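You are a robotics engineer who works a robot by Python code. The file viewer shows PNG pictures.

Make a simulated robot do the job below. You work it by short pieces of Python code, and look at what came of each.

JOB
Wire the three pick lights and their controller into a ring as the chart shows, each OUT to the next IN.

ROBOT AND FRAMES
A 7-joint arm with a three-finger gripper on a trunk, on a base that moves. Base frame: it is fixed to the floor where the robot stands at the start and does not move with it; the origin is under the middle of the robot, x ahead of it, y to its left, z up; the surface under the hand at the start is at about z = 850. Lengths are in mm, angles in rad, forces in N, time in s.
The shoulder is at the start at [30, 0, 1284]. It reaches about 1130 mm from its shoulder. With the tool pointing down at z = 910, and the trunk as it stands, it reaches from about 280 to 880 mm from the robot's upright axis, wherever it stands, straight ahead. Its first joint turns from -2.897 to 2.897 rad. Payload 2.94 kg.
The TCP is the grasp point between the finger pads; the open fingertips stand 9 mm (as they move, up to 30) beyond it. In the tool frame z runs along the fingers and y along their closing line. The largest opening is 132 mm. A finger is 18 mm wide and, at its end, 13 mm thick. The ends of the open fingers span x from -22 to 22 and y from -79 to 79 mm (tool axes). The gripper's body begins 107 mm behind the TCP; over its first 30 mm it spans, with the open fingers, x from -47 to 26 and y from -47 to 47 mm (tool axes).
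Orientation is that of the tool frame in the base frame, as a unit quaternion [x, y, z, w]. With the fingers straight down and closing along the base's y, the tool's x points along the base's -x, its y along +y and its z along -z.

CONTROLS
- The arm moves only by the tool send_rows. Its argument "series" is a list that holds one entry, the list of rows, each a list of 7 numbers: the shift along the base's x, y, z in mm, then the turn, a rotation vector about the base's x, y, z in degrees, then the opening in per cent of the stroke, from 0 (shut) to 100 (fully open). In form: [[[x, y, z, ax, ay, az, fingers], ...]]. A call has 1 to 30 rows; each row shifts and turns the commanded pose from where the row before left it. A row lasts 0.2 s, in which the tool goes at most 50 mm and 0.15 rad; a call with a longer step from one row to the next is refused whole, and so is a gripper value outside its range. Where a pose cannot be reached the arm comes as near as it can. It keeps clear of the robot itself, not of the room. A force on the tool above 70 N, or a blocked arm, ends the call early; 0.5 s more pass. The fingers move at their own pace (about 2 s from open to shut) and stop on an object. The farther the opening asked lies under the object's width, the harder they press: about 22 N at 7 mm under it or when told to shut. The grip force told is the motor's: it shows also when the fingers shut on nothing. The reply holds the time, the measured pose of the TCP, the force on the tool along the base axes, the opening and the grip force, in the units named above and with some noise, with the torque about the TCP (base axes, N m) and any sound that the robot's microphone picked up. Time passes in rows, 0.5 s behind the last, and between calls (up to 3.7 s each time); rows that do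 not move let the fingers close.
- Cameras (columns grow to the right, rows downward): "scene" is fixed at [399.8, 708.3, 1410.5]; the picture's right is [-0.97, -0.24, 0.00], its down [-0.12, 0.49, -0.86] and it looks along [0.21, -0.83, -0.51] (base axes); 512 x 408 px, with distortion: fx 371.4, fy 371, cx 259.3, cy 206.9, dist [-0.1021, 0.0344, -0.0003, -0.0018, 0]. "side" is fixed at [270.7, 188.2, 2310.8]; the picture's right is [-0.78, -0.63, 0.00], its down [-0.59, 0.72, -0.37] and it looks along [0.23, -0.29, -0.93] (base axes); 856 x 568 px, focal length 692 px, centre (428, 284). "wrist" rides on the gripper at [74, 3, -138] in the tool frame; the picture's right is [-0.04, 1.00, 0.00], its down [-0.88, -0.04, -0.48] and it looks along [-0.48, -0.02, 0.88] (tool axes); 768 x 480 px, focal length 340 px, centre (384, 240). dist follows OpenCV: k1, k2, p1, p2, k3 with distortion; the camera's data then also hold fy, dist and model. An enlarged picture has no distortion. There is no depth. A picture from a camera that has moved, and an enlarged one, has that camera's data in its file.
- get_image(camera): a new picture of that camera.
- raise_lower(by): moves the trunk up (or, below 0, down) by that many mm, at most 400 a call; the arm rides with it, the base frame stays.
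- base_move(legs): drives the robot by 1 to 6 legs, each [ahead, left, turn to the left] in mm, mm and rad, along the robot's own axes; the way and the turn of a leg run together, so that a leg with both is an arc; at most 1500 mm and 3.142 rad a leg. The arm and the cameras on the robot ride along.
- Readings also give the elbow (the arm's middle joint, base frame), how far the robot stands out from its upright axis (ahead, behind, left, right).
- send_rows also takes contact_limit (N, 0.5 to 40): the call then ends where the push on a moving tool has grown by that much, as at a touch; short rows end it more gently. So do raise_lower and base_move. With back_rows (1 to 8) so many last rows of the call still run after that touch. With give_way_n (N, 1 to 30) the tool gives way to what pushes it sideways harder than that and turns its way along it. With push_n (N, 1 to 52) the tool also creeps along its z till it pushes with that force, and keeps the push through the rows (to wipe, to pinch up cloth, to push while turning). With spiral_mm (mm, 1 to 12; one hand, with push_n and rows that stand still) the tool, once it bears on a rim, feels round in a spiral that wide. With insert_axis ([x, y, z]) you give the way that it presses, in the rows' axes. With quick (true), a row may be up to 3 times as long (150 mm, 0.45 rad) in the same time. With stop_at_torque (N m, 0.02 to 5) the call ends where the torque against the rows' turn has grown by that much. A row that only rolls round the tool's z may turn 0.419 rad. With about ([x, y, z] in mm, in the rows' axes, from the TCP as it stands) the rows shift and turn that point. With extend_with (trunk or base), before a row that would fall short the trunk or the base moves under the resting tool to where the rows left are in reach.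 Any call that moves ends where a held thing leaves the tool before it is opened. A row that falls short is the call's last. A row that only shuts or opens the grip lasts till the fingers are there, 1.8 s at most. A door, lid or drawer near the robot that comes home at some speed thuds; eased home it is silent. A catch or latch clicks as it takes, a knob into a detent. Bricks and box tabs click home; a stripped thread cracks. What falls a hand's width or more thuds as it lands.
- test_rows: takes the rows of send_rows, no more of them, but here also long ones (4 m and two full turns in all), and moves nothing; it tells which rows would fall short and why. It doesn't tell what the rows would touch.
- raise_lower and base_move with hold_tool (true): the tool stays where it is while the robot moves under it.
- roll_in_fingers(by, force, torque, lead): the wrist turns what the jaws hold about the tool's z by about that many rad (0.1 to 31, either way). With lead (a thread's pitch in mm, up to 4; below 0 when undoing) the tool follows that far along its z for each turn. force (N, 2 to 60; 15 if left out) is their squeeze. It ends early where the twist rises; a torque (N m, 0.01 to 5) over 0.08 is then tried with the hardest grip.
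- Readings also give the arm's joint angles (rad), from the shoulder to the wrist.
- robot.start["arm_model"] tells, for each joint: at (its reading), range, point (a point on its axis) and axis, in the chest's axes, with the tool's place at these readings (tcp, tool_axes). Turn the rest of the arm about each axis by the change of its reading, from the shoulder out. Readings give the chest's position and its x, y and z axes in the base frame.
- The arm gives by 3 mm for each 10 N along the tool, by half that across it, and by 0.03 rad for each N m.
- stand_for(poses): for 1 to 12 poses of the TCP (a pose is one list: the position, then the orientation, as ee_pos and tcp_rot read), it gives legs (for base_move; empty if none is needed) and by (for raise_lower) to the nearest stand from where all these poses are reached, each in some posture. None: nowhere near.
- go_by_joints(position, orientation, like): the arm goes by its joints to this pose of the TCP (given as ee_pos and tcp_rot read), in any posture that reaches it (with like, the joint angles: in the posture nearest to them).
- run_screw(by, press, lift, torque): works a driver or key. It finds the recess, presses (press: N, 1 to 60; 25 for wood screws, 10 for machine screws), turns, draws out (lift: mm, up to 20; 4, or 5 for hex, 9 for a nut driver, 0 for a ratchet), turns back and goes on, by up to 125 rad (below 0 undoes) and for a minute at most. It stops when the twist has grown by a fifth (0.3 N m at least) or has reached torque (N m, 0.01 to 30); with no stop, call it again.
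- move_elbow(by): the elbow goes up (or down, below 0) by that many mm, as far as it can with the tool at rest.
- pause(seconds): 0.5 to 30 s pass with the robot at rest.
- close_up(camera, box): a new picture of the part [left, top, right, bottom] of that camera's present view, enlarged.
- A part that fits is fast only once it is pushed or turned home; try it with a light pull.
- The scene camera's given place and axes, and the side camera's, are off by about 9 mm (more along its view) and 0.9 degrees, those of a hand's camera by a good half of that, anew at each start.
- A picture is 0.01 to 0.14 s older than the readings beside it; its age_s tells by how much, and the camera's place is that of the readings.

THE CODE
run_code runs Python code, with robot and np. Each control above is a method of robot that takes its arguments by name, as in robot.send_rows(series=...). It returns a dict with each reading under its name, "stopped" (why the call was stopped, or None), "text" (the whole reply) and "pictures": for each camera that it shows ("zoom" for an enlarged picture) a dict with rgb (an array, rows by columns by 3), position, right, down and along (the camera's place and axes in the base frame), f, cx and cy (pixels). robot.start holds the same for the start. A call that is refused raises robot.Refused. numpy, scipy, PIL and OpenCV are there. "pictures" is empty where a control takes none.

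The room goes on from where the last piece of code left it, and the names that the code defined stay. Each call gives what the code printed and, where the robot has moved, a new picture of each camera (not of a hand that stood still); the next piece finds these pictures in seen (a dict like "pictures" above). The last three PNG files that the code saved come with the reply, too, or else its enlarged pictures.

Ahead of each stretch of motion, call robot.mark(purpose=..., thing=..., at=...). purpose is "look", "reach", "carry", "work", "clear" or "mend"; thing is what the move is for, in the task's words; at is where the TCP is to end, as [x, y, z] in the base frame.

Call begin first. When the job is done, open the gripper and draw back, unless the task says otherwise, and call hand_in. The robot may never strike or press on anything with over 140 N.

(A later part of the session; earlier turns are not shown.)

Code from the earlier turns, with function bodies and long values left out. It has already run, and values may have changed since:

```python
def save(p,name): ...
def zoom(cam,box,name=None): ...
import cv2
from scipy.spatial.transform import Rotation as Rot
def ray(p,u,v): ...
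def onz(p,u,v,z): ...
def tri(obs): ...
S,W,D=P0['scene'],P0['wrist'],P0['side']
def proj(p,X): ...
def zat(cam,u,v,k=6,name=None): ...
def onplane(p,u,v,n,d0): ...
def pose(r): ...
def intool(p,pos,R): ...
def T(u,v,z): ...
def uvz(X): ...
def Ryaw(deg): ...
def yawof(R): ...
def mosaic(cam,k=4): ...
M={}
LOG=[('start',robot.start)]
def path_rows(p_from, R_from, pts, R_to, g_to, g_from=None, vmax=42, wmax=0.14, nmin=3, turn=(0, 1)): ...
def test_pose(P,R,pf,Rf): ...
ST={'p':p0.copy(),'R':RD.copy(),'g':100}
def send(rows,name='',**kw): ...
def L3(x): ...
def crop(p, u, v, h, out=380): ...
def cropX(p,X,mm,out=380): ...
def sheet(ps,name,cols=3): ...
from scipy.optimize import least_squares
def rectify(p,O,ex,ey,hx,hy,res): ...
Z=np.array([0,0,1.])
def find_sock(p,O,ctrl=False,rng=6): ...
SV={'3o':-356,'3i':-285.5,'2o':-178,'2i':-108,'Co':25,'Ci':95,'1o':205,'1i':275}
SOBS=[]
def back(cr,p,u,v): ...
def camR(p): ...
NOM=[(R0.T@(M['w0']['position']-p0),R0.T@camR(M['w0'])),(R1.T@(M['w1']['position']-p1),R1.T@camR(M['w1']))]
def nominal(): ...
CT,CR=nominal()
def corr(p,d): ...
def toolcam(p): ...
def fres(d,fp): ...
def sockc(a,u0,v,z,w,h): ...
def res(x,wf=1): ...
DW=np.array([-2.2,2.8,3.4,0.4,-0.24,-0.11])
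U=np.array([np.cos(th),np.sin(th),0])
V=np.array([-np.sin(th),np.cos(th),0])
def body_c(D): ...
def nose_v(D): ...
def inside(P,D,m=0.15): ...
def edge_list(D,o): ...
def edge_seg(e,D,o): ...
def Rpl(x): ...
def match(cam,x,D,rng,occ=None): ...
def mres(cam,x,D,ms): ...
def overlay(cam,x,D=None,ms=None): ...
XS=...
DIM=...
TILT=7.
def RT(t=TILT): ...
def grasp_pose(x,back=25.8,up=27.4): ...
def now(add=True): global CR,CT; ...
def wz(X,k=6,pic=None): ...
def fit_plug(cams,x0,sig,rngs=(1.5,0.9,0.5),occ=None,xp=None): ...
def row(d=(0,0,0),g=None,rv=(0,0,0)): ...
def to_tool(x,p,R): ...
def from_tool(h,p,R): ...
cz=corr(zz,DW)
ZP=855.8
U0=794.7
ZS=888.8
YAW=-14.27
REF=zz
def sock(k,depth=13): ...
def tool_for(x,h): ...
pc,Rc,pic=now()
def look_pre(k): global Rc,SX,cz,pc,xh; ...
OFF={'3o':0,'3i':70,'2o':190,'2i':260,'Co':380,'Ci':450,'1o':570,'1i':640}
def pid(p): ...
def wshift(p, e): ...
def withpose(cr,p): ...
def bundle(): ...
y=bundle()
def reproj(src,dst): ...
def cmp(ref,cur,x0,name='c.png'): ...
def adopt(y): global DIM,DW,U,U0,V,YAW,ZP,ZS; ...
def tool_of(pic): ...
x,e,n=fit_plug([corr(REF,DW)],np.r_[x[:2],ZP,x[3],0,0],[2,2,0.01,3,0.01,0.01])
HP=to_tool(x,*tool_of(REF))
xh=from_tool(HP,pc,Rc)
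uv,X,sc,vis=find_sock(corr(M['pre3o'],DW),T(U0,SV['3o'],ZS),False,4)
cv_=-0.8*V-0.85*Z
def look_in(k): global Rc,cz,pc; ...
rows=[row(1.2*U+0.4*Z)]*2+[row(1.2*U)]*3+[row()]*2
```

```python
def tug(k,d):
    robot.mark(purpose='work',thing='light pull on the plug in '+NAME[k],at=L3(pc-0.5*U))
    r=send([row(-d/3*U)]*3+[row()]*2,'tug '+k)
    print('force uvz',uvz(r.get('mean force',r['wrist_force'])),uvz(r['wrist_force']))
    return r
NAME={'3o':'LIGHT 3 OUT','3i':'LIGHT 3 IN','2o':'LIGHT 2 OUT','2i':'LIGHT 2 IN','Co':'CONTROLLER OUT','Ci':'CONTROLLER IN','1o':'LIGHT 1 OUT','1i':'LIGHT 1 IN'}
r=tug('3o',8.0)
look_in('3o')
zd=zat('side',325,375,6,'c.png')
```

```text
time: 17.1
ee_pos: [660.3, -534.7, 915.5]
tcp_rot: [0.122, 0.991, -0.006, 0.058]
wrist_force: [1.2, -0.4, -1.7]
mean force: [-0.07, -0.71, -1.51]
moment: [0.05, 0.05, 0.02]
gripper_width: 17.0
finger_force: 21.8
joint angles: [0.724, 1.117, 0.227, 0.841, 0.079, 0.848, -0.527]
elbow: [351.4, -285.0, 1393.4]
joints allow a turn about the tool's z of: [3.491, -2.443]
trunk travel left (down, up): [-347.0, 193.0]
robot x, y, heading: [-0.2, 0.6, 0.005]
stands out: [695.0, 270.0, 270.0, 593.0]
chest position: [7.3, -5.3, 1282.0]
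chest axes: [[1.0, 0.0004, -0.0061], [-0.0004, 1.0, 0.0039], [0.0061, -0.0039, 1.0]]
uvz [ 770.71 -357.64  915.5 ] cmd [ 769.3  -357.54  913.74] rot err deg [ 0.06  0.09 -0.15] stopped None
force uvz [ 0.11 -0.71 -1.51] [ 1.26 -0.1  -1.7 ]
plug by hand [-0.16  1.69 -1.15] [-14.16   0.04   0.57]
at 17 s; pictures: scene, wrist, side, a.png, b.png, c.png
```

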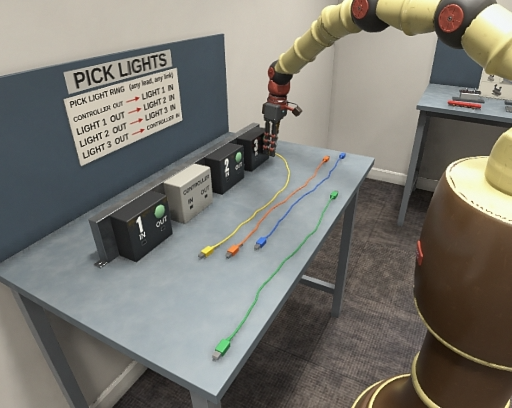

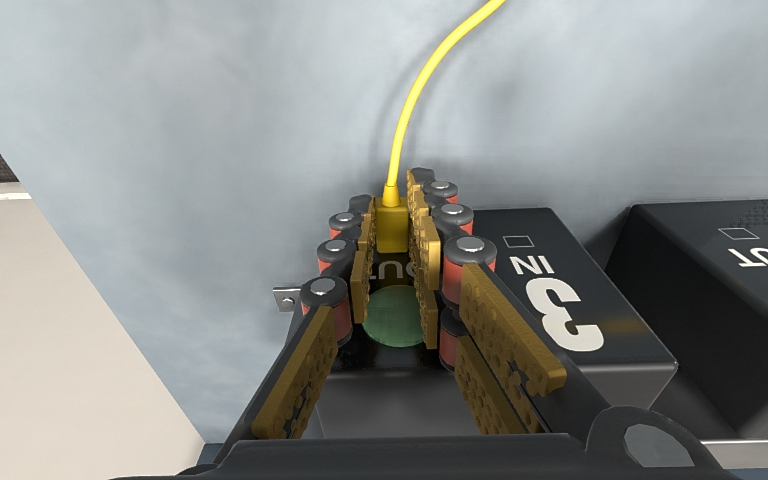

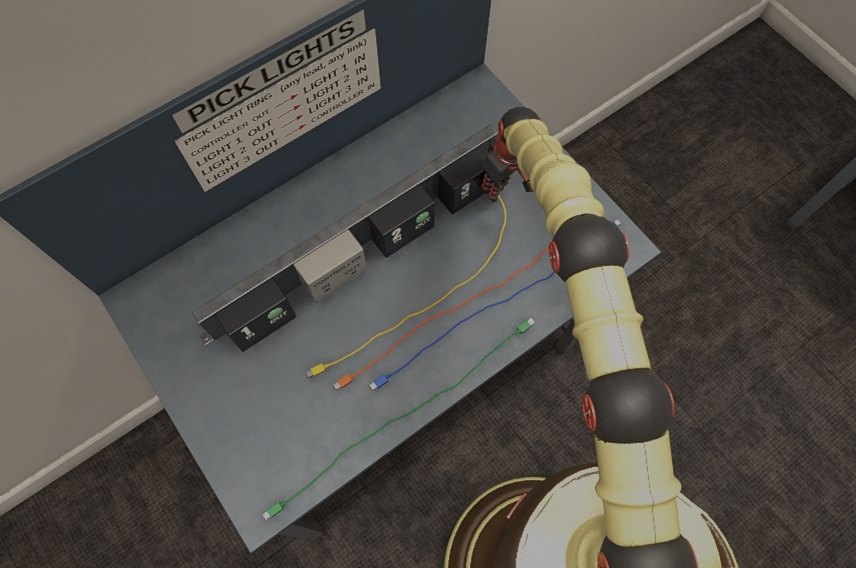

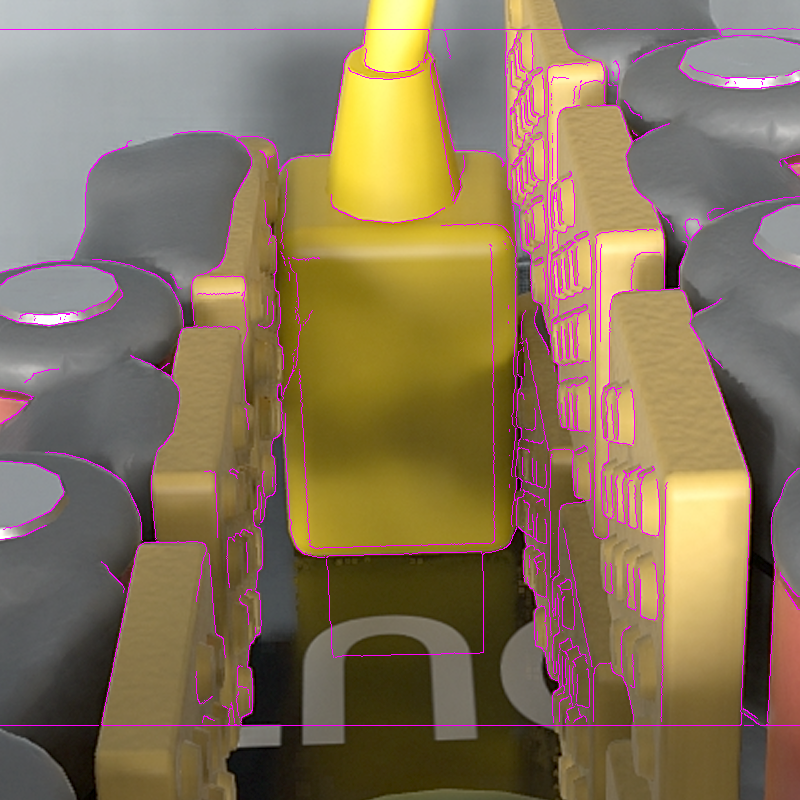

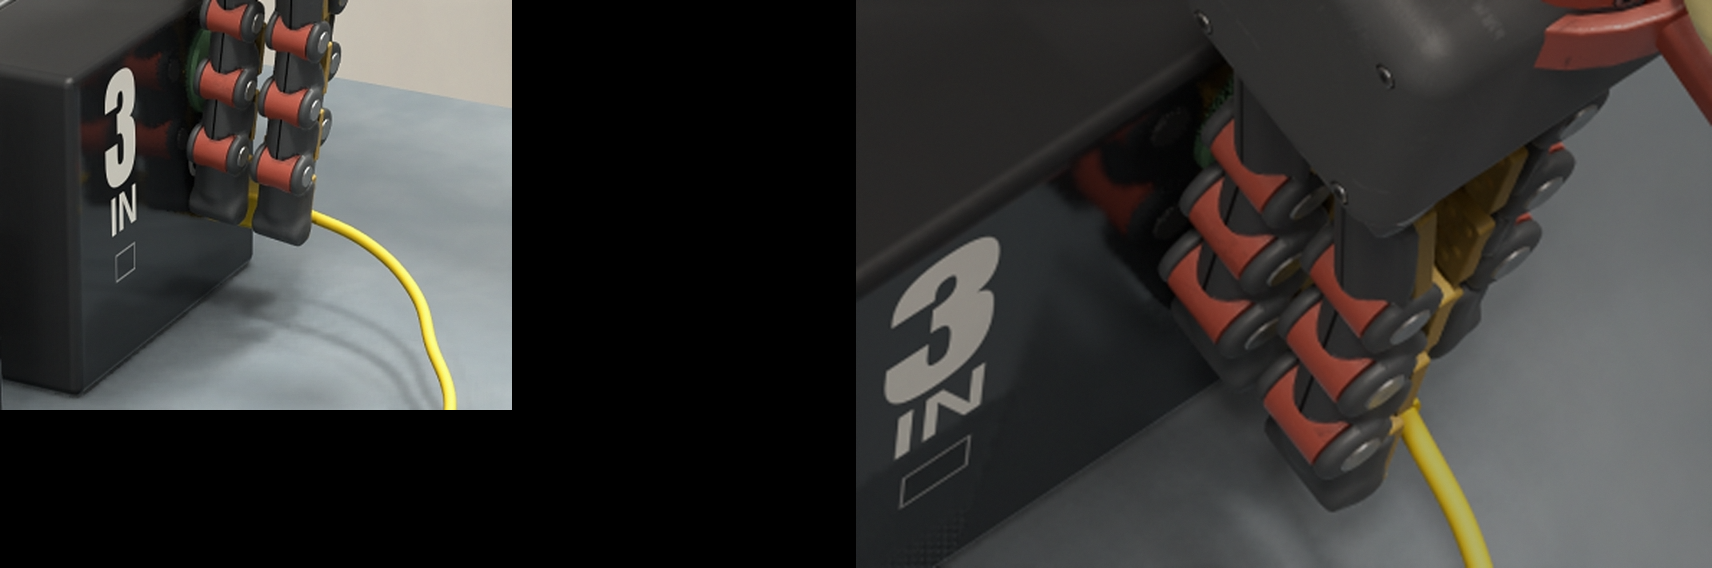

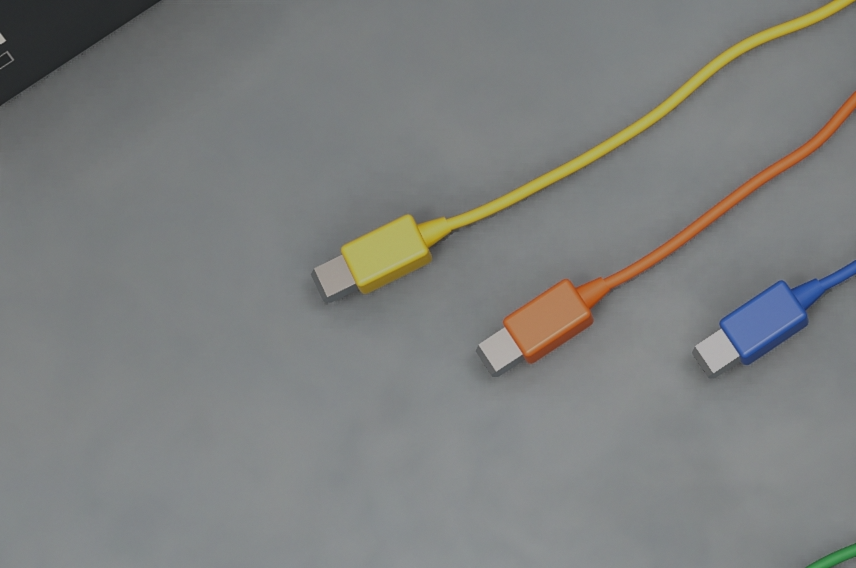

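```python
r=send([row(-1*U)]*2+[row()]*2,'tug 3o b');print('force uvz',uvz(r['mean force']),uvz(r['wrist_force']))
pc,Rc,pic=now();x0=from_tool(HP,pc,Rc);print('plug by hand',uvz(x0[:3])-[U0,SV['3o'],ZS])
for n,k in enumerate(XS): XS[k]=np.r_[y[26+3*n:28+3*n],ZP,y[28+3*n],0,0]
# calibrate the overhead camera: rough points first
rough=[(XS['y'][:3]-14*Rpl(XS['y'])[:,0],(477,257)),(XS['g'][:3]-14*Rpl(XS['g'])[:,0],(524,326)),(XS['o'][:3]-14*Rpl(XS['o'])[:,0],(578,227)),(T(U0,SV['Ci'],ZS),(328,290)),(T(U0,SV['Co'],ZS),(354,273))]
s=least_squares(lambda d:np.r_[np.concatenate([proj(corr(D,d),X)-uv for X,uv in rough])/0.7,d[:3]/9,d[3:]/0.9],np.zeros(6));DD=s.x;print(DD,s.fun)
for it in range(2):
    d0=corr(M['d0'],DD);so=[];vs=[]
    for k in OFF:
        uv,X,sc,vis=find_sock(d0,T(U0,SV[k],ZS),k[0]=='C',6);so.append((k,uv));vs.append(vis)
        if it:print(k,round(sc,2),uvz(X.mean(0))-[U0,SV[k],ZS])
    po=[]
    for k in XS:
        cr=cropX(d0,XS[k][:3]-8*Rpl(XS[k])[:,0],32,320);xx,e,n=fit_plug([cr],XS[k],[3,3,.01,3,.01,.01]);po.append((k,cr,match(cr,xx,DIM,0.6)));vs.append(overlay(cr,xx))
        if it:print(k,xx-XS[k],e)
    s=least_squares(lambda d:np.concatenate([(proj(corr(M['d0'],d),T(U0,SV[k],ZS))-uv.mean(0))/0.5 for k,uv in so]+[mres(withpose(cr,corr(D,d)),XS[k],DIM,m)/1.5 for k,cr,m in po]+[d[:3]/9,d[3:]/0.9]),DD,loss='soft_l1');DD=s.x;print(DD)
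sheet(vs,'a.png',4)
```

```text
time: 18.0
ee_pos: [659.6, -534.3, 915.2]
tcp_rot: [0.122, 0.991, -0.005, 0.062]
wrist_force: [8.1, 0.6, -3.2]
mean force: [7.14, 0.27, -3.47]
moment: [0.04, -0.09, 0.08]
gripper_width: 17.0
finger_force: 22.3
joint angles: [0.726, 1.107, 0.232, 0.85, 0.086, 0.838, -0.536]
elbow: [349.1, -283.2, 1391.7]
joints allow a turn about the tool's z of: [3.491, -2.443]
trunk travel left (down, up): [-347.0, 193.0]
robot x, y, heading: [-0.4, 0.6, 0.005]
stands out: [694.0, 270.0, 270.0, 593.0]
chest position: [9.8, -4.9, 1282.6]
chest axes: [[1.0, 0.0003, -0.0073], [-0.0003, 1.0, 0.0039], [0.0073, -0.0039, 1.0]]
uvz [ 769.93 -357.43  915.2 ] cmd [ 767.3  -357.54  913.74] rot err deg [ 0.12 -0.37 -0.14] stopped None
force uvz [ 6.86  2.   -3.47] [ 7.71  2.56 -3.2 ]
plug by hand [-0.68  0.29 -0.56]
[ 2.14  0.06  3.57  0.11 -0.07 -0.34] [-0.07  0.11  0.3   0.68 -0.67 -0.44 -0.01  0.07  0.46 -0.45  0.24  0.01  0.4   0.12 -0.08 -0.38]
[ 1.17 -3.21  8.15  0.01 -0.01 -0.58]
3o 0.81 [ 0.   -0.09 -0.18]
3i 0.82 [ 0.   -0.12 -0.13]
2o 0.83 [ 0.   -0.01 -0.04]
2i 0.82 [ 0.   -0.01  0.01]
Co 0.85 [ 0.   -0.01 -0.19]
Ci 0.85 [0.   0.02 0.09]
1o 0.84 [ 0.    0.04 -0.1 ]
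1i 0.84 [ 0.    0.05 -0.05]
y [-0.02 -0.1  -0.   -0.14  0.    0.  ] 0.12401937674586905
g [0.1  0.02 0.   0.4  0.   0.  ] 0.09812490810273762
o [ 0.01  0.01 -0.    0.31  0.   -0.  ] 0.10281980171600219
[ 1.34 -2.99  8.18  0.02 -0.01 -0.58]
at 18 s; pictures: scene, wrist, side, a.png
```

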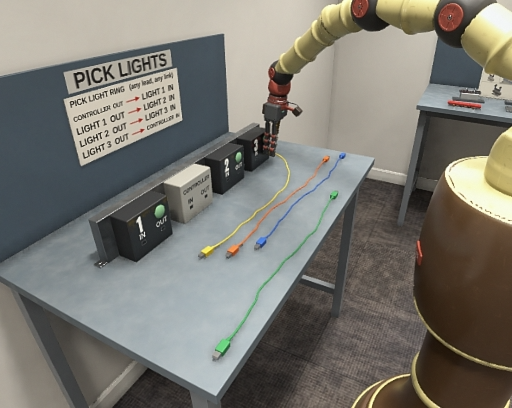

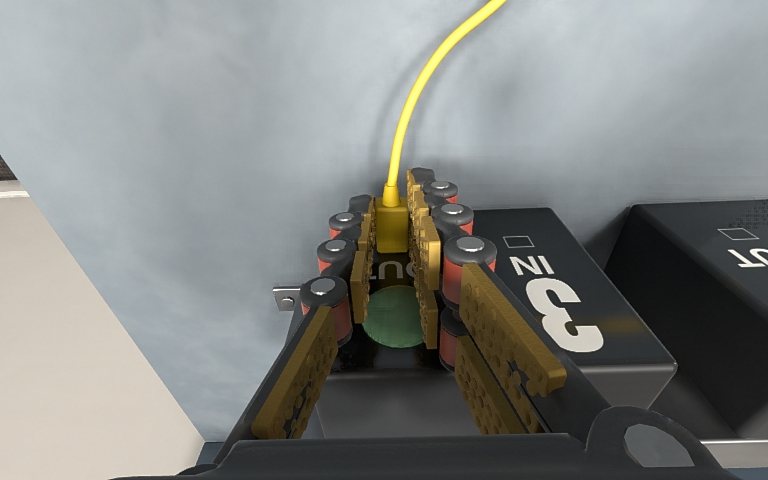

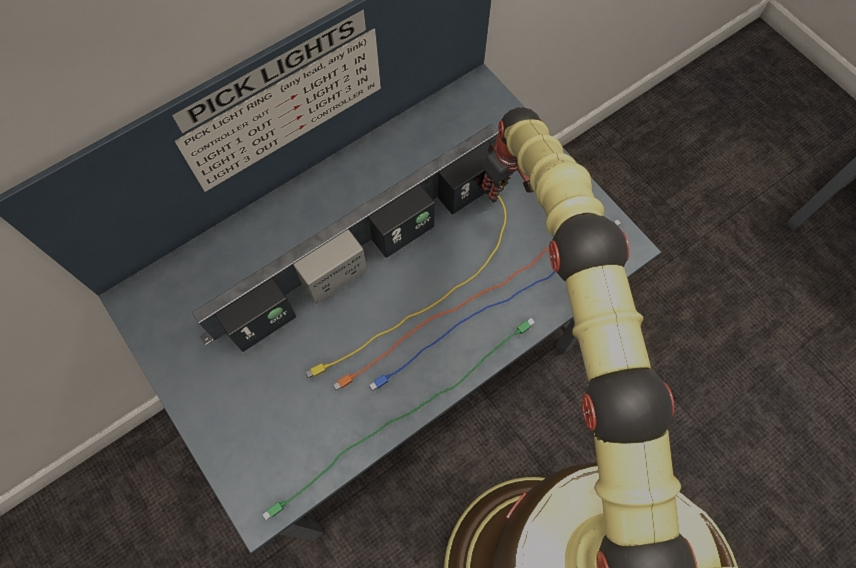

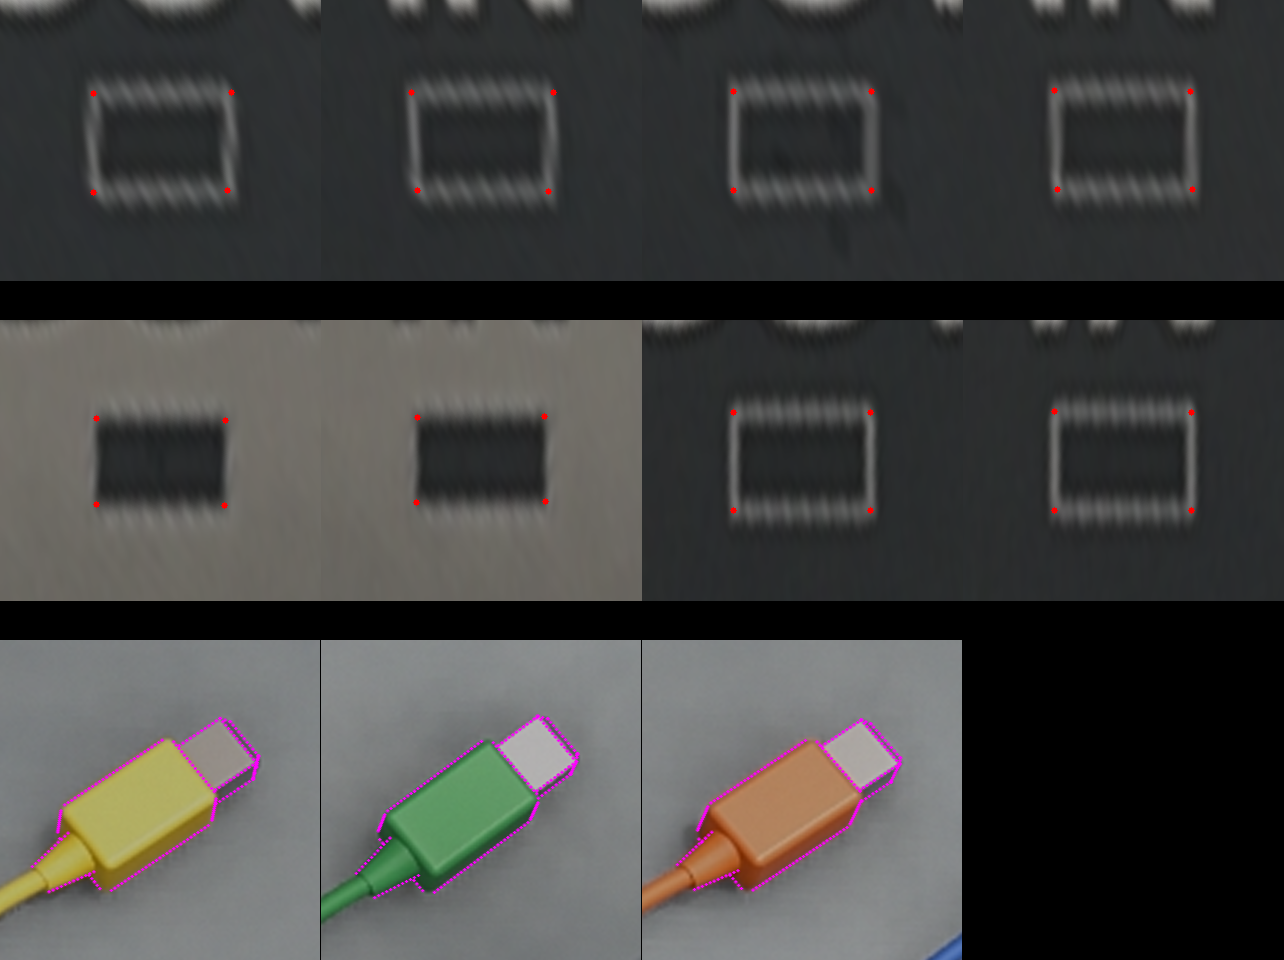

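```python
def side_plug(uvn,uvr,name='a.png'):
    # rough pixels (overhead view) of the nose side and the rear side of the body
    Dc=corr(D,DD);a=onz(Dc,*uvn,ZP+5);b=onz(Dc,*uvr,ZP+5)
    z_=corr(zat('side',*((np.array(uvn)+uvr)/2),6),DD)
    ax=(a-b)/np.linalg.norm(a-b);o=(a+b)/2+13.9*ax
    x0=np.r_[o[:2],ZP,np.degrees(np.arctan2(ax[1],ax[0])),0,0]
    cr=cropX(z_,x0[:3]-10*ax,40,500)
    x,e,n=fit_plug([cr],x0,[5,5,.01,10,.01,.01],rngs=(3,2,1.2,0.8,0.6));print('plug',uvz(x[:3]),x[3]-YAW,e,n)
    if name:sheet([z_,overlay(cr,x)],name,2)
    return x
def now():
    pic=robot.get_image(camera='wrist')['pictures']['wrist'];pm,Rm=pose(LOG[-1][1])
    if ST.get('n')!=len(LOG):
        NOM.append((Rm.T@(pic['position']-pm),Rm.T@camR(pic)));ST['n']=len(LOG)
    p,R=tool_of(pic);return p,R,pic
def grasp_pose(x,back=25.1,up=26.7,tilt=TILT):
    Rp=Rpl(np.r_[x[:4],0,0]);return x[:3]+Rp@[-back,0.5,up],Rp@RT(tilt)
def zpix(z_,u,v,base=None):
    base=base or D
    return back(z_,base,u,v)
xt=side_plug(zpix(zd,350,268),zpix(zd,421,235))
G,RG=grasp_pose(xt)
def transit(G,RG,h=6,g=27):
    p=pose(LOG[-1][1])[0];E=G+h*Z
    m1=p-25*U+75*Z;m2=m1-110*U+0.25*((E-p)@V)*V
    return path_rows(p,Rc,[m1,m2,E+120*Z,E+90*Z,E],RG,g,vmax=44,turn=(0.08,0.88))
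rows=transit(G,RG)
def show(rows,p=None):
    p=pose(LOG[-1][1])[0] if p is None else p
    a=np.array(rows);print(np.c_[uvz(p+np.cumsum(a[:,:3],0)),np.cumsum(a[:,5])].round(0).T)
show(rows)
```

```text
plug [666.24 219.41 855.54] 81.33385366365027 0.08329883251675094 193
[[ 768.  763.  752.  737.  721.  708.  696.  687.  680.  674.  669.  666.  663.  661.  661.  661.  662.  662.  662.  662.]
 [-357. -355. -343. -320. -286. -246. -204. -161. -119.  -76.  -32.   11.   54.   97.  140.  174.  191.  194.  195.  195.]
 [ 919.  931.  945.  959.  969.  977.  982.  985.  987.  988.  988.  987.  984.  979.  969.  952.  927.  906.  893.  888.]
 [   0.    0.    0.    3.    9.   16.   22.   29.   36.   43.   49.   56.   63.   70.   76.   81.   81.   81.   81.   81.]]
at 18 s; pictures: a.png
```

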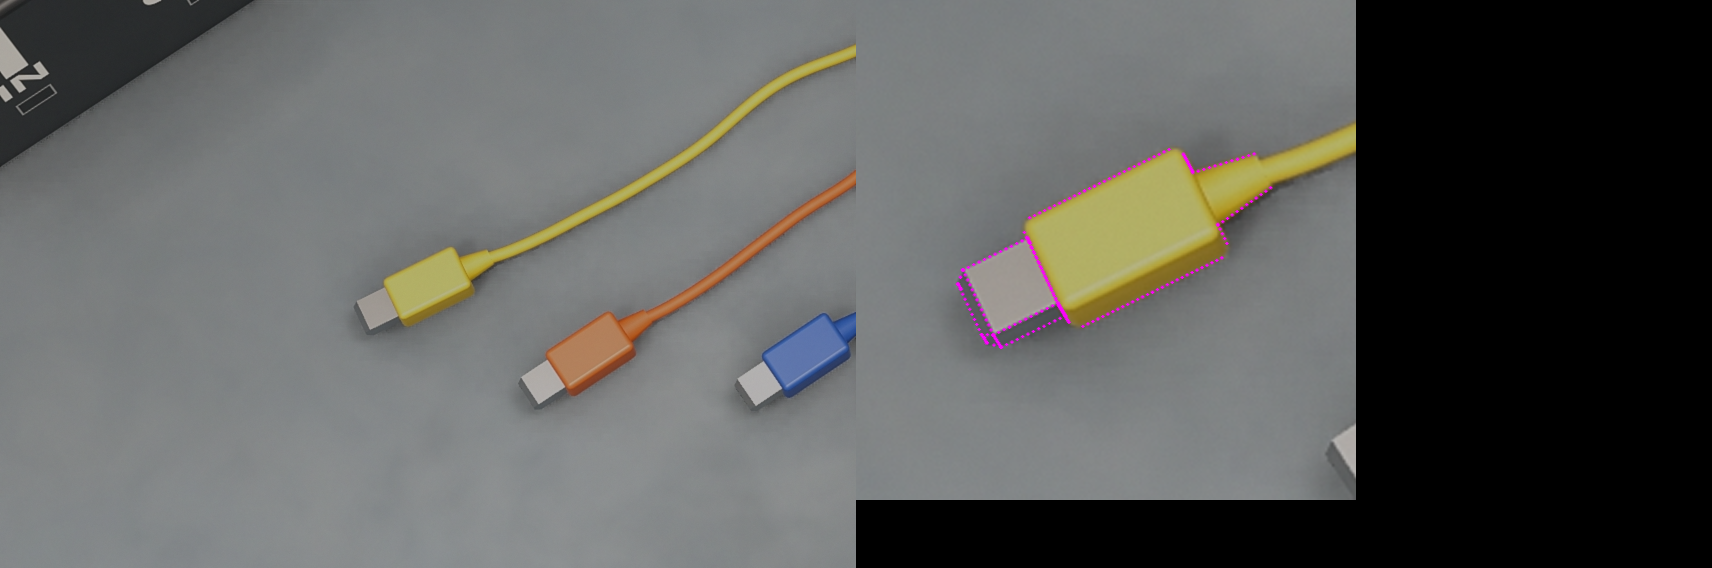

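```python
def free_p(): return ST['p']-1.0*U+1.7*Z
def transit(G,RG,h=6,g=27,m2u=110,turn=(0.08,0.88)):
    p=free_p();E=G+h*Z
    m1=p-25*U+80*Z;m2=m1-m2u*U+0.25*((E-p)@V)*V
    return path_rows(p,ST['R'],[m1,m2,E+120*Z,E+90*Z,E],RG,g,vmax=44,turn=turn)
def release_go(rows,k,thing,G,g=27):
    a=np.array(rows)
    robot.mark(purpose='clear',thing='plug in '+NAME[k],at=L3(free_p()))
    r=robot.send_rows(series=[[row(g=g)]]);LOG.append(('open',r));ST['g']=g
    print('open',r['gripper_width'],r['wrist_force'],r.get('heard'))
    assert r['gripper_width']>24
    robot.mark(purpose='reach',thing=thing,at=L3(G))
    return send(rows,'to '+thing)
def look_grasp(xt):
    global pc,Rc,xw,cz
    pc,Rc,pic=now()
    zz=wz(xt[:3]-12*Rpl(xt)[:,0],3.6);cz=corr(zz,DW)
    xw,e,n=fit_plug([cz],xt,[3,3,0.01,3,0.01,0.01],rngs=(2.5,1.5,0.9,0.5));print('wrist',uvz(xw[:3]-xt[:3]),xw[3]-xt[3],e,n)
    x2,e,n=fit_plug([cz],xw,[3,3,3,3,0.01,0.01]);print('free z',uvz(x2[:3]-xt[:3]),e)
    G,RG=grasp_pose(xw);print('to go (plug axes)',Rpl(xw).T@(G-pc),'by readings',Rpl(xt).T@(grasp_pose(xt)[0]-pose(LOG[-1][1])[0]),Rot.from_matrix(RG@Rc.T).as_rotvec(degrees=True))
    sheet([cz,overlay(cz,xw)],'a.png',2)
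rows=transit(G,RG)
r=release_go(rows,'3o','yellow lead, second plug',G)
look_grasp(xt)
zat('side',*proj(corr(D,DD),sock('3o')[:3]),10,'b.png');
```

```text
open 35.4 [0.4, -0.2, -0.5] None
time: 24.7
ee_pos: [690.8, 28.0, 889.1]
tcp_rot: [-0.553, 0.831, 0.031, 0.05]
wrist_force: [1.1, 0.3, 0.4]
moment: [0.0, 0.01, 0.01]
gripper_width: 35.4
finger_force: 0.1
joint angles: [0.003, 0.733, 0.525, 1.29, 0.211, 0.55, -1.358]
elbow: [406.2, -0.8, 1478.2]
joints allow a turn about the tool's z of: [4.363, -1.571]
trunk travel left (down, up): [-347.0, 193.0]
robot x, y, heading: [-0.4, 0.6, 0.005]
stands out: [737.0, 270.0, 274.0, 270.0]
chest position: [7.4, 1.4, 1283.3]
chest axes: [[1.0, 0.0, -0.0061], [0.0, 1.0, -0.0009], [0.0061, 0.0009, 1.0]]
uvz [663.14 195.52 889.1 ] cmd [662.96 194.67 886.54] rot err deg [-0.32 -0.1   0.04] stopped None
wrist [ 0.73 -0.69 -0.  ] 0.0712390026067169 0.04584456075749426 157
free z [ 0.81 -0.18 -0.83] 0.058790620195196014
to go (plug axes) [ 0.02 -1.8  -6.37] by readings [-1.02  1.04 -6.86] [ 0.29  0.17 -0.08]
at 25 s; pictures: scene, wrist, side, a.png, b.png
```

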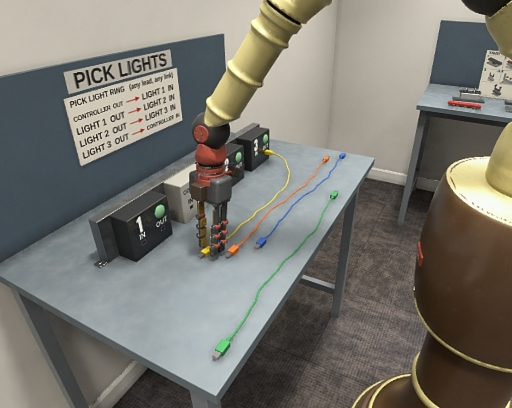

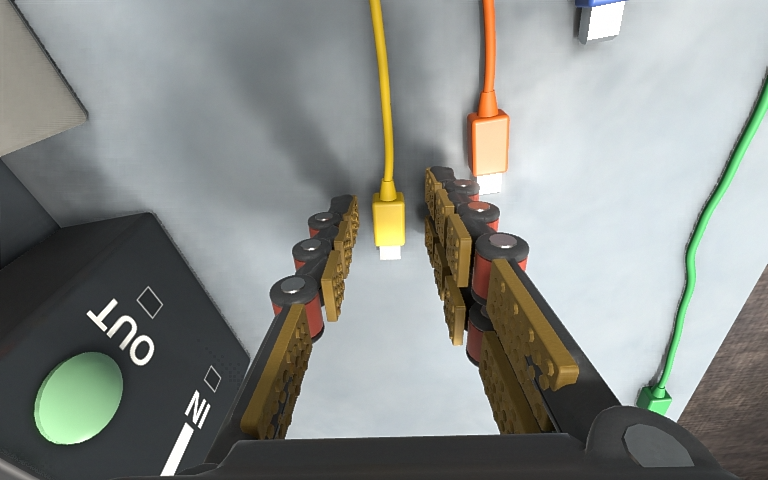

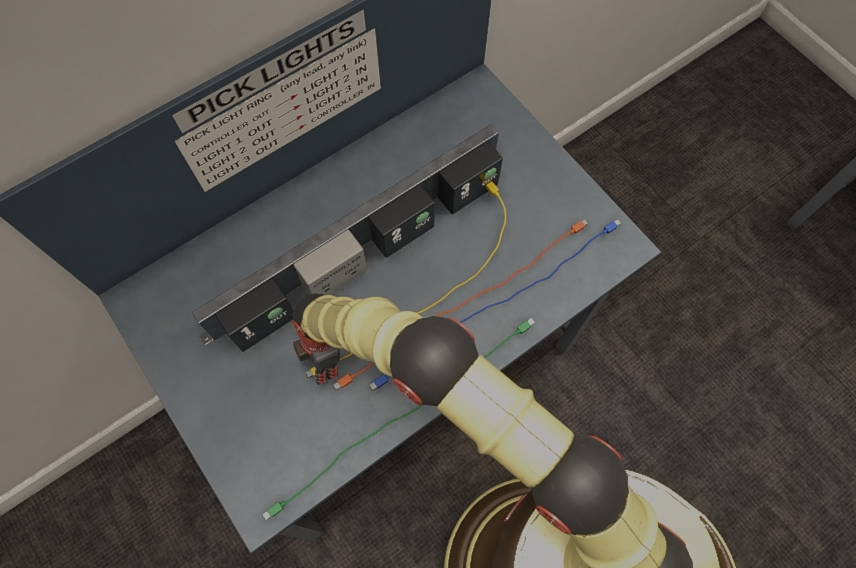

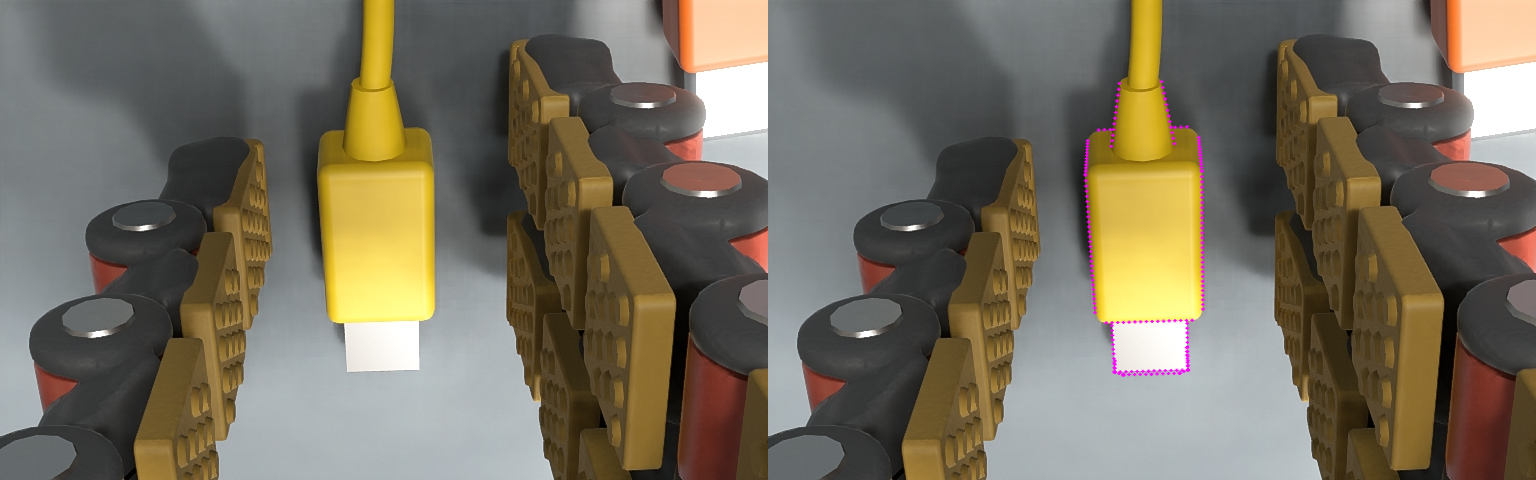

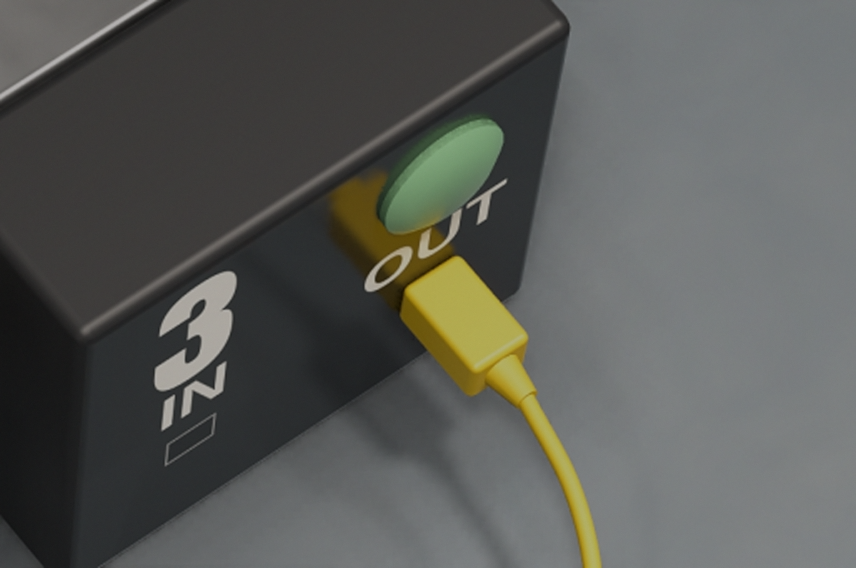

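```python
def grip(d,rv=(0,0,0)):
    global pc,Rc,HP,REF,cz
    d=Rpl(xw)@np.array(d,float);rv=np.array(rv,float)
    r=send([row(d*0.6,rv=rv*0.6),row(d*0.4,rv=rv*0.4),row(g=0),row(g=0)],'grip')
    pc,Rc,pic=now()
    REF=wz(xw[:3]-12*Rpl(xw)[:,0],5);cz=corr(REF,DW)
    x,e,n=fit_plug([cz],xw,[3,3,0.01,3,0.01,0.01],rngs=(2,1.2,0.8,0.5));print('fit',uvz(x[:3]),x[3]-YAW,e,n)
    x2,e,n=fit_plug([cz],x,[3,3,3,3,0.01,0.01],rngs=(0.8,0.5));print('free z',uvz(x2[:3]),e)
    HP=to_tool(x,pc,Rc);print('in hand',HP[0],Rot.from_matrix(RT()@HP[1]).as_euler('ZYX',degrees=True),'z cam/read',pc[2],r['ee_pos'][2])
    sheet([cz,overlay(cz,x)],'a.png',2)
    return r
for k in('1o','1i'):
    z_=wz(T(U0,SV[k],ZS),4);M['w5'+k]=z_
    uv,X,sc,vis=find_sock(corr(z_,DW),T(U0,SV[k],ZS),False,5);SOBS.append(('w5'+k,k,uv));print(k,sc,uvz(X.mean(0))-[U0,SV[k],ZS])
REF1=REF;HP1=HP
r=grip([0,-1.5,-6.6])
```

```text
1o 0.84406644 [ 0.   -0.62  0.56]
1i 0.8573971 [ 0.   -0.89  0.46]
time: 26.7
ee_pos: [691.4, 26.7, 882.6]
tcp_rot: [-0.553, 0.831, 0.032, 0.049]
wrist_force: [-0.1, -0.5, -0.1]
mean force: [0.36, -0.12, -0.53]
moment: [0.01, -0.02, -0.01]
gripper_width: 17.1
finger_force: 22.2
joint angles: [0.005, 0.749, 0.524, 1.278, 0.209, 0.55, -1.356]
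elbow: [407.9, 0.2, 1474.0]
joints allow a turn about the tool's z of: [4.363, -1.571]
trunk travel left (down, up): [-347.0, 193.0]
robot x, y, heading: [-0.4, 0.6, 0.005]
stands out: [739.0, 270.0, 274.0, 270.0]
chest position: [7.5, 1.5, 1283.3]
chest axes: [[1.0, 0.0, -0.0062], [0.0, 1.0, -0.0009], [0.0062, 0.0009, 1.0]]
uvz [664.04 194.41 882.6 ] cmd [664.44 194.44 879.94] rot err deg [-0.29  0.06  0.05] stopped None
fit [667.3  217.74 855.54] 81.22403075066431 0.06401310841045549 147
free z [667.39 218.33 854.67] 0.06464567192939653
in hand [-22.21  -0.58  28.95] [-0.2  -0.53  0.1 ] z cam/read 881.7960723124485 882.6
at 27 s; pictures: scene, wrist, side, a.png
```

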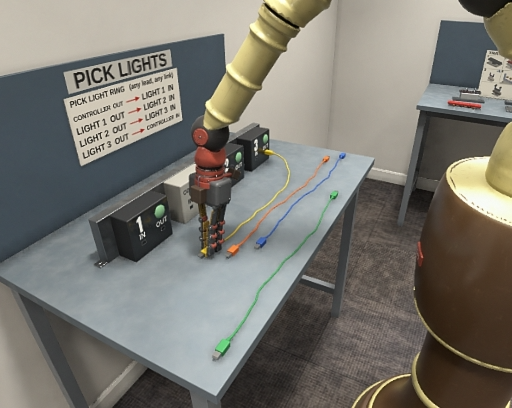

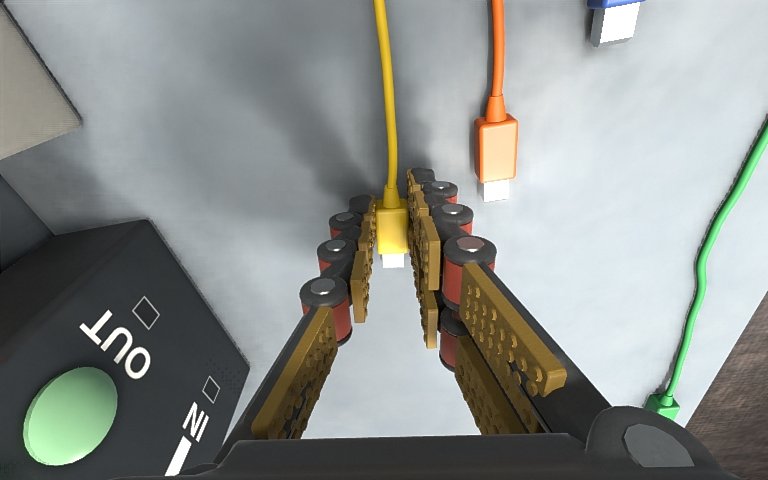

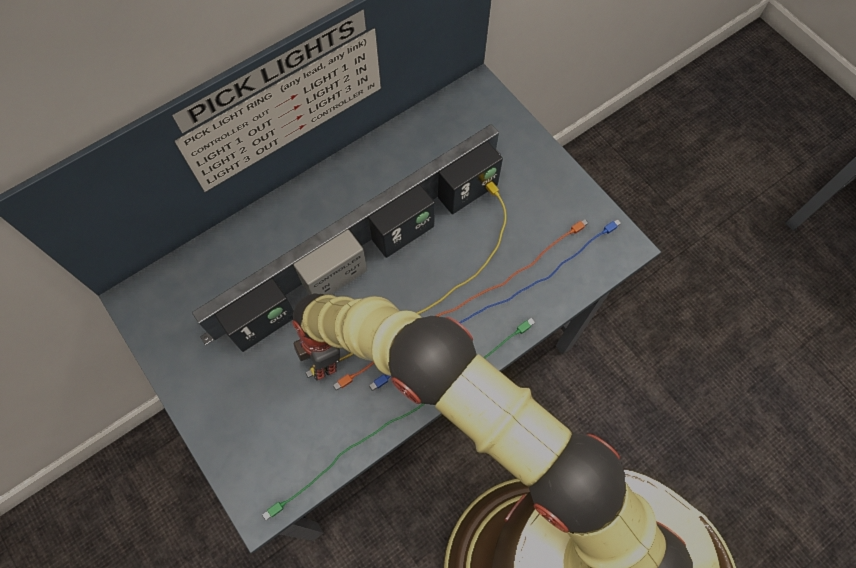

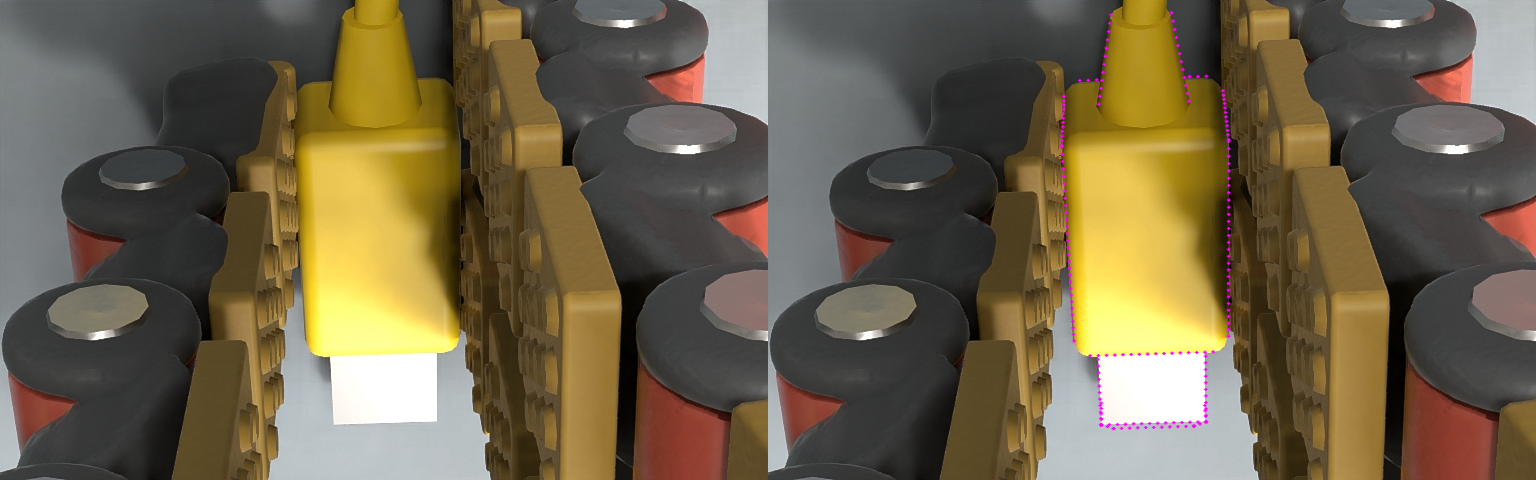

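```python
print(np.array([n[0] for n in NOM]).T);CT,CR=nominal();print(CT)
print(np.array([Rot.from_matrix(n[1]@CR.T).as_rotvec(degrees=True) for n in NOM]).T)
def fixpic(pic,r=None):
    if pic.get('fixed'):return pic
    pm,Rm=pose(r or LOG[-1][1]);R=Rot.from_matrix([Rm,camR(pic)@CR.T]).mean().as_matrix()
    q=dict(pic);q['position']=pm+R@CT;q['right'],q['down'],q['along']=(R@CR).T;q['fixed']=True;return q
LG={n:r_ for n,r_ in LOG}
for m in M:
    if m=='d0':continue
    n={'w0':'start','w1':'hover yR','w2':'down yR','pr':'carry 3o','w5':'to yellow lead, second plug'}[m[:2]]
    M[m]=fixpic(M[m],LG[n])
def wz(X,k=6):
    pic=fixpic(robot.get_image(camera='wrist')['pictures']['wrist'])
    u,v=proj(corr(pic,DW),X);return fixpic(zat('wrist',u,v,k))
def now():
    pic=fixpic(robot.get_image(camera='wrist')['pictures']['wrist']);p,R=tool_of(pic);return p,R,pic
old=[T(U0,SV[k],ZS) for k in('3o','1i')]
y=bundle();adopt(y)
print([T(U0,SV[k],ZS)-o for k,o in zip(('3o','1i'),old)])
def recal_side():
    global DD
    for n,k in enumerate(XS): XS[k]=np.r_[y[26+3*n:28+3*n],ZP,y[28+3*n],0,0]
    s=least_squares(lambda d:np.concatenate([(proj(corr(M['d0'],d),T(U0,SV[k],ZS))-uv.mean(0))/0.5 for k,uv in so]+[mres(withpose(cr,corr(D,d)),XS[k],DIM,m)/1.5 for k,cr,m in po]+[d[:3]/9,d[3:]/0.9]),DD,loss='soft_l1');DD=s.x;print(DD)
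recal_side()
def hp_from(ref,x):
    x,e,n=fit_plug([corr(ref,DW)],np.r_[x[:2],ZP,x[3],0,0],[3,3,0.01,3,0.01,0.01],rngs=(2.5,1.5,0.8,0.5));h=to_tool(x,*tool_of(ref));print('HP',h[0],e,uvz(x[:3]));return h
HP1=hp_from(fixpic(REF1,LG['close yR']),XS['y'])
for n in('insert 3o','seat 3o','tug 3o','tug 3o b'):print(n,uvz(from_tool(HP1,*pose(LG[n]))[:3])-[U0,SV['3o'],ZS])
REF=fixpic(REF);HP=hp_from(REF,xw)
```

```text
[[  74.08   73.32   72.66   72.72   74.04   73.56   75.11   75.66   75.41   75.5    74.98]
 [   2.2     2.39    3.07    2.5     2.85    3.01    2.19    4.01    2.76    4.24    3.23]
 [-138.55 -138.64 -138.66 -138.6  -138.88 -139.32 -137.76 -137.23 -138.   -138.24 -138.31]]
[  74.28    2.95 -138.38]
[[-0.03 -0.08  0.19 -0.02  0.02 -0.03 -0.03 -0.1   0.11 -0.01 -0.01]
 [-0.03  0.   -0.04 -0.08  0.03  0.03 -0.07 -0.03  0.02 -0.07  0.23]
 [ 0.14  0.01  0.14  0.06 -0.15 -0.05 -0.04  0.   -0.1  -0.04  0.03]]
d [-2.36  2.18  2.27  0.38 -0.25 -0.09] [0.33 1.09 1.64 0.06 0.07 0.07]
[ -14.26  795.39 -355.28  888.23   13.67    9.83    0.95  855.3 ] [0.06 0.33 0.75 1.95 0.02 0.03 0.13 1.97]
[27.8  16.85 13.86  1.72 12.9  11.94  7.99  1.69  1.33  4.66  3.02 10.04]
[ 220.1 -437.9 1342.7] [0.47 0.23 0.23] [ 0.04 -0.03  0.  ]
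[ 553.  -503.6 1044.5] [-0.17  0.11  0.09] [-0.    0.01  0.01]
[ 616.5 -303.5 1085.5] [ 0.11 -0.07 -0.16] [0.04 0.04 0.01]
[ 625.1 -292.  1010.7] [-0.33  0.08  0.06] [0.03 0.01 0.01]
[ 652.9  -53.8 1017.7] [-0.04 -0.35 -0.21] [ 0.02  0.02 -0.04]
[array([ 0.54,  0.34, -0.27]), array([ 2.21, -0.08, -0.27])]
[-1.29 -3.22  8.49  0.02  0.04 -0.44]
HP [-21.35   0.41  29.32] 0.08585547599215075 [ 673.88 -243.28  855.28]
insert 3o [-3.79  0.63  0.18]
seat 3o [0.97 0.36 0.74]
tug 3o [0.89 0.28 0.64]
tug 3o b [0.32 0.58 0.53]
HP [-22.59   0.43  30.12] 0.06900216488372156 [666.93 221.87 855.28]
at 27 s; pictures: none, as the robot has not moved
```

```python
def grasp_pose(x,back=25.2,up=26.7,tilt=TILT):
    Rp=Rpl(np.r_[x[:4],0,0]);return x[:3]+Rp@[-back,-0.4,up],Rp@RT(tilt)
def look_pre(k,others=()):
    global pc,Rc,xh,cz,SX
    pc,Rc,pic=now();xh=from_tool(HP,pc,Rc)
    zz=wz(xh[:3]-6*Rpl(xh)[:,0],4);cz=corr(zz,DW);M['pre'+k]=zz
    uv,X,sc,vis=find_sock(cz,T(U0,SV[k],ZS),k[0]=='C',4);SOBS.append(('pre'+k,k,uv));SX=X.mean(0)
    print('tip - socket',uvz(xh[:3]+13*Rpl(xh)[:,0])-[U0,SV[k],ZS],'ypr',xh[3:]-[YAW,0,0])
    print('socket seen',round(sc,2),uvz(SX)-[U0,SV[k],ZS],'w',np.linalg.norm(X[0]-X[1]),np.linalg.norm(X[2]-X[3]),'h',np.linalg.norm(X[1]-X[2]))
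    for o in others:
        z_=wz(T(U0,SV[o],ZS),4);uv2,X,sc,vis=find_sock(corr(z_,DW),T(U0,SV[o],ZS),o[0]=='C',4);print(o,round(sc,2),uvz(X.mean(0))-[U0,SV[o],ZS])
    c2=dict(cz);c2['rgb']=np.ascontiguousarray(cz['rgb']).copy()
    for q in uv:cv2.circle(c2['rgb'],(int(q[0]),int(q[1])),1,(255,0,0),-1)
    cmp(REF,c2,xh,'a.png')
def carry(k,col,mids=None,turn=(0.05,0.95),go=True,vmax=28,lift=45):
    global G,RG
    G,RG=tool_for(sock(k,-8)+[0,0,0.4,0,0,0],HP)
    rows=path_rows(pc,Rc,[pc+lift*Z]+(mids or [])+[G-60*U+5*Z,G],RG,0,vmax=vmax,turn=turn)
    show(rows)
    if go:
        robot.mark(purpose='carry',thing=col+' lead to '+NAME[k],at=L3(G+21*U))
        return send(rows,'carry '+k)
pc,Rc,pic=now()
r=carry('Ci','yellow',turn=(0.05,0.8))
look_pre('Ci',['Co','1o'])
```

```text
[[664. 664. 664. 666. 669. 672. 677. 682. 687. 694. 701. 709. 718. 728. 737. 743. 747. 748.]
 [196. 196. 194. 188. 180. 170. 159. 149. 138. 129. 119. 111. 104.  98.  95.  94.  94.  94.]
 [884. 888. 894. 901. 908. 912. 916. 918. 919. 919. 920. 919. 919. 918. 917. 916. 916. 916.]
 [ -0.  -0.  -3.  -9. -17. -25. -33. -41. -49. -57. -65. -73. -81. -81. -81. -81. -81. -81.]]
time: 31.4
ee_pos: [749.1, -92.1, 915.0]
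tcp_rot: [0.122, 0.991, -0.009, 0.062]
wrist_force: [0.0, 0.4, 0.9]
moment: [-0.03, -0.01, 0.02]
gripper_width: 17.1
finger_force: 21.7
joint angles: [0.124, 0.803, 0.433, 1.201, -0.031, 0.578, 0.148]
elbow: [412.7, -47.1, 1472.7]
joints allow a turn about the tool's z of: [2.793, -3.142]
trunk travel left (down, up): [-347.0, 193.0]
robot x, y, heading: [-0.4, 0.6, 0.005]
stands out: [784.0, 270.0, 273.0, 270.0]
chest position: [9.4, 1.0, 1283.7]
chest axes: [[1.0, 0.0, -0.0065], [0.0, 1.0, -0.0002], [0.0065, 0.0002, 1.0]]
uvz [748.7   95.27 915.  ] cmd [748.89  94.18 913.29] rot err deg [-0.19 -0.13 -0.11] stopped None
tip - socket [-7.52  0.93 -0.18] ypr [-0.2  -0.55 -0.12]
socket seen 0.75 [0.   1.12 1.02] w 13.022971588996205 13.010688150369702 h 9.012122259868983
Co 0.82 [0.   1.13 0.99]
1o 0.88 [0.   1.18 0.79]
at 31 s; pictures: scene, wrist, side, a.png
```

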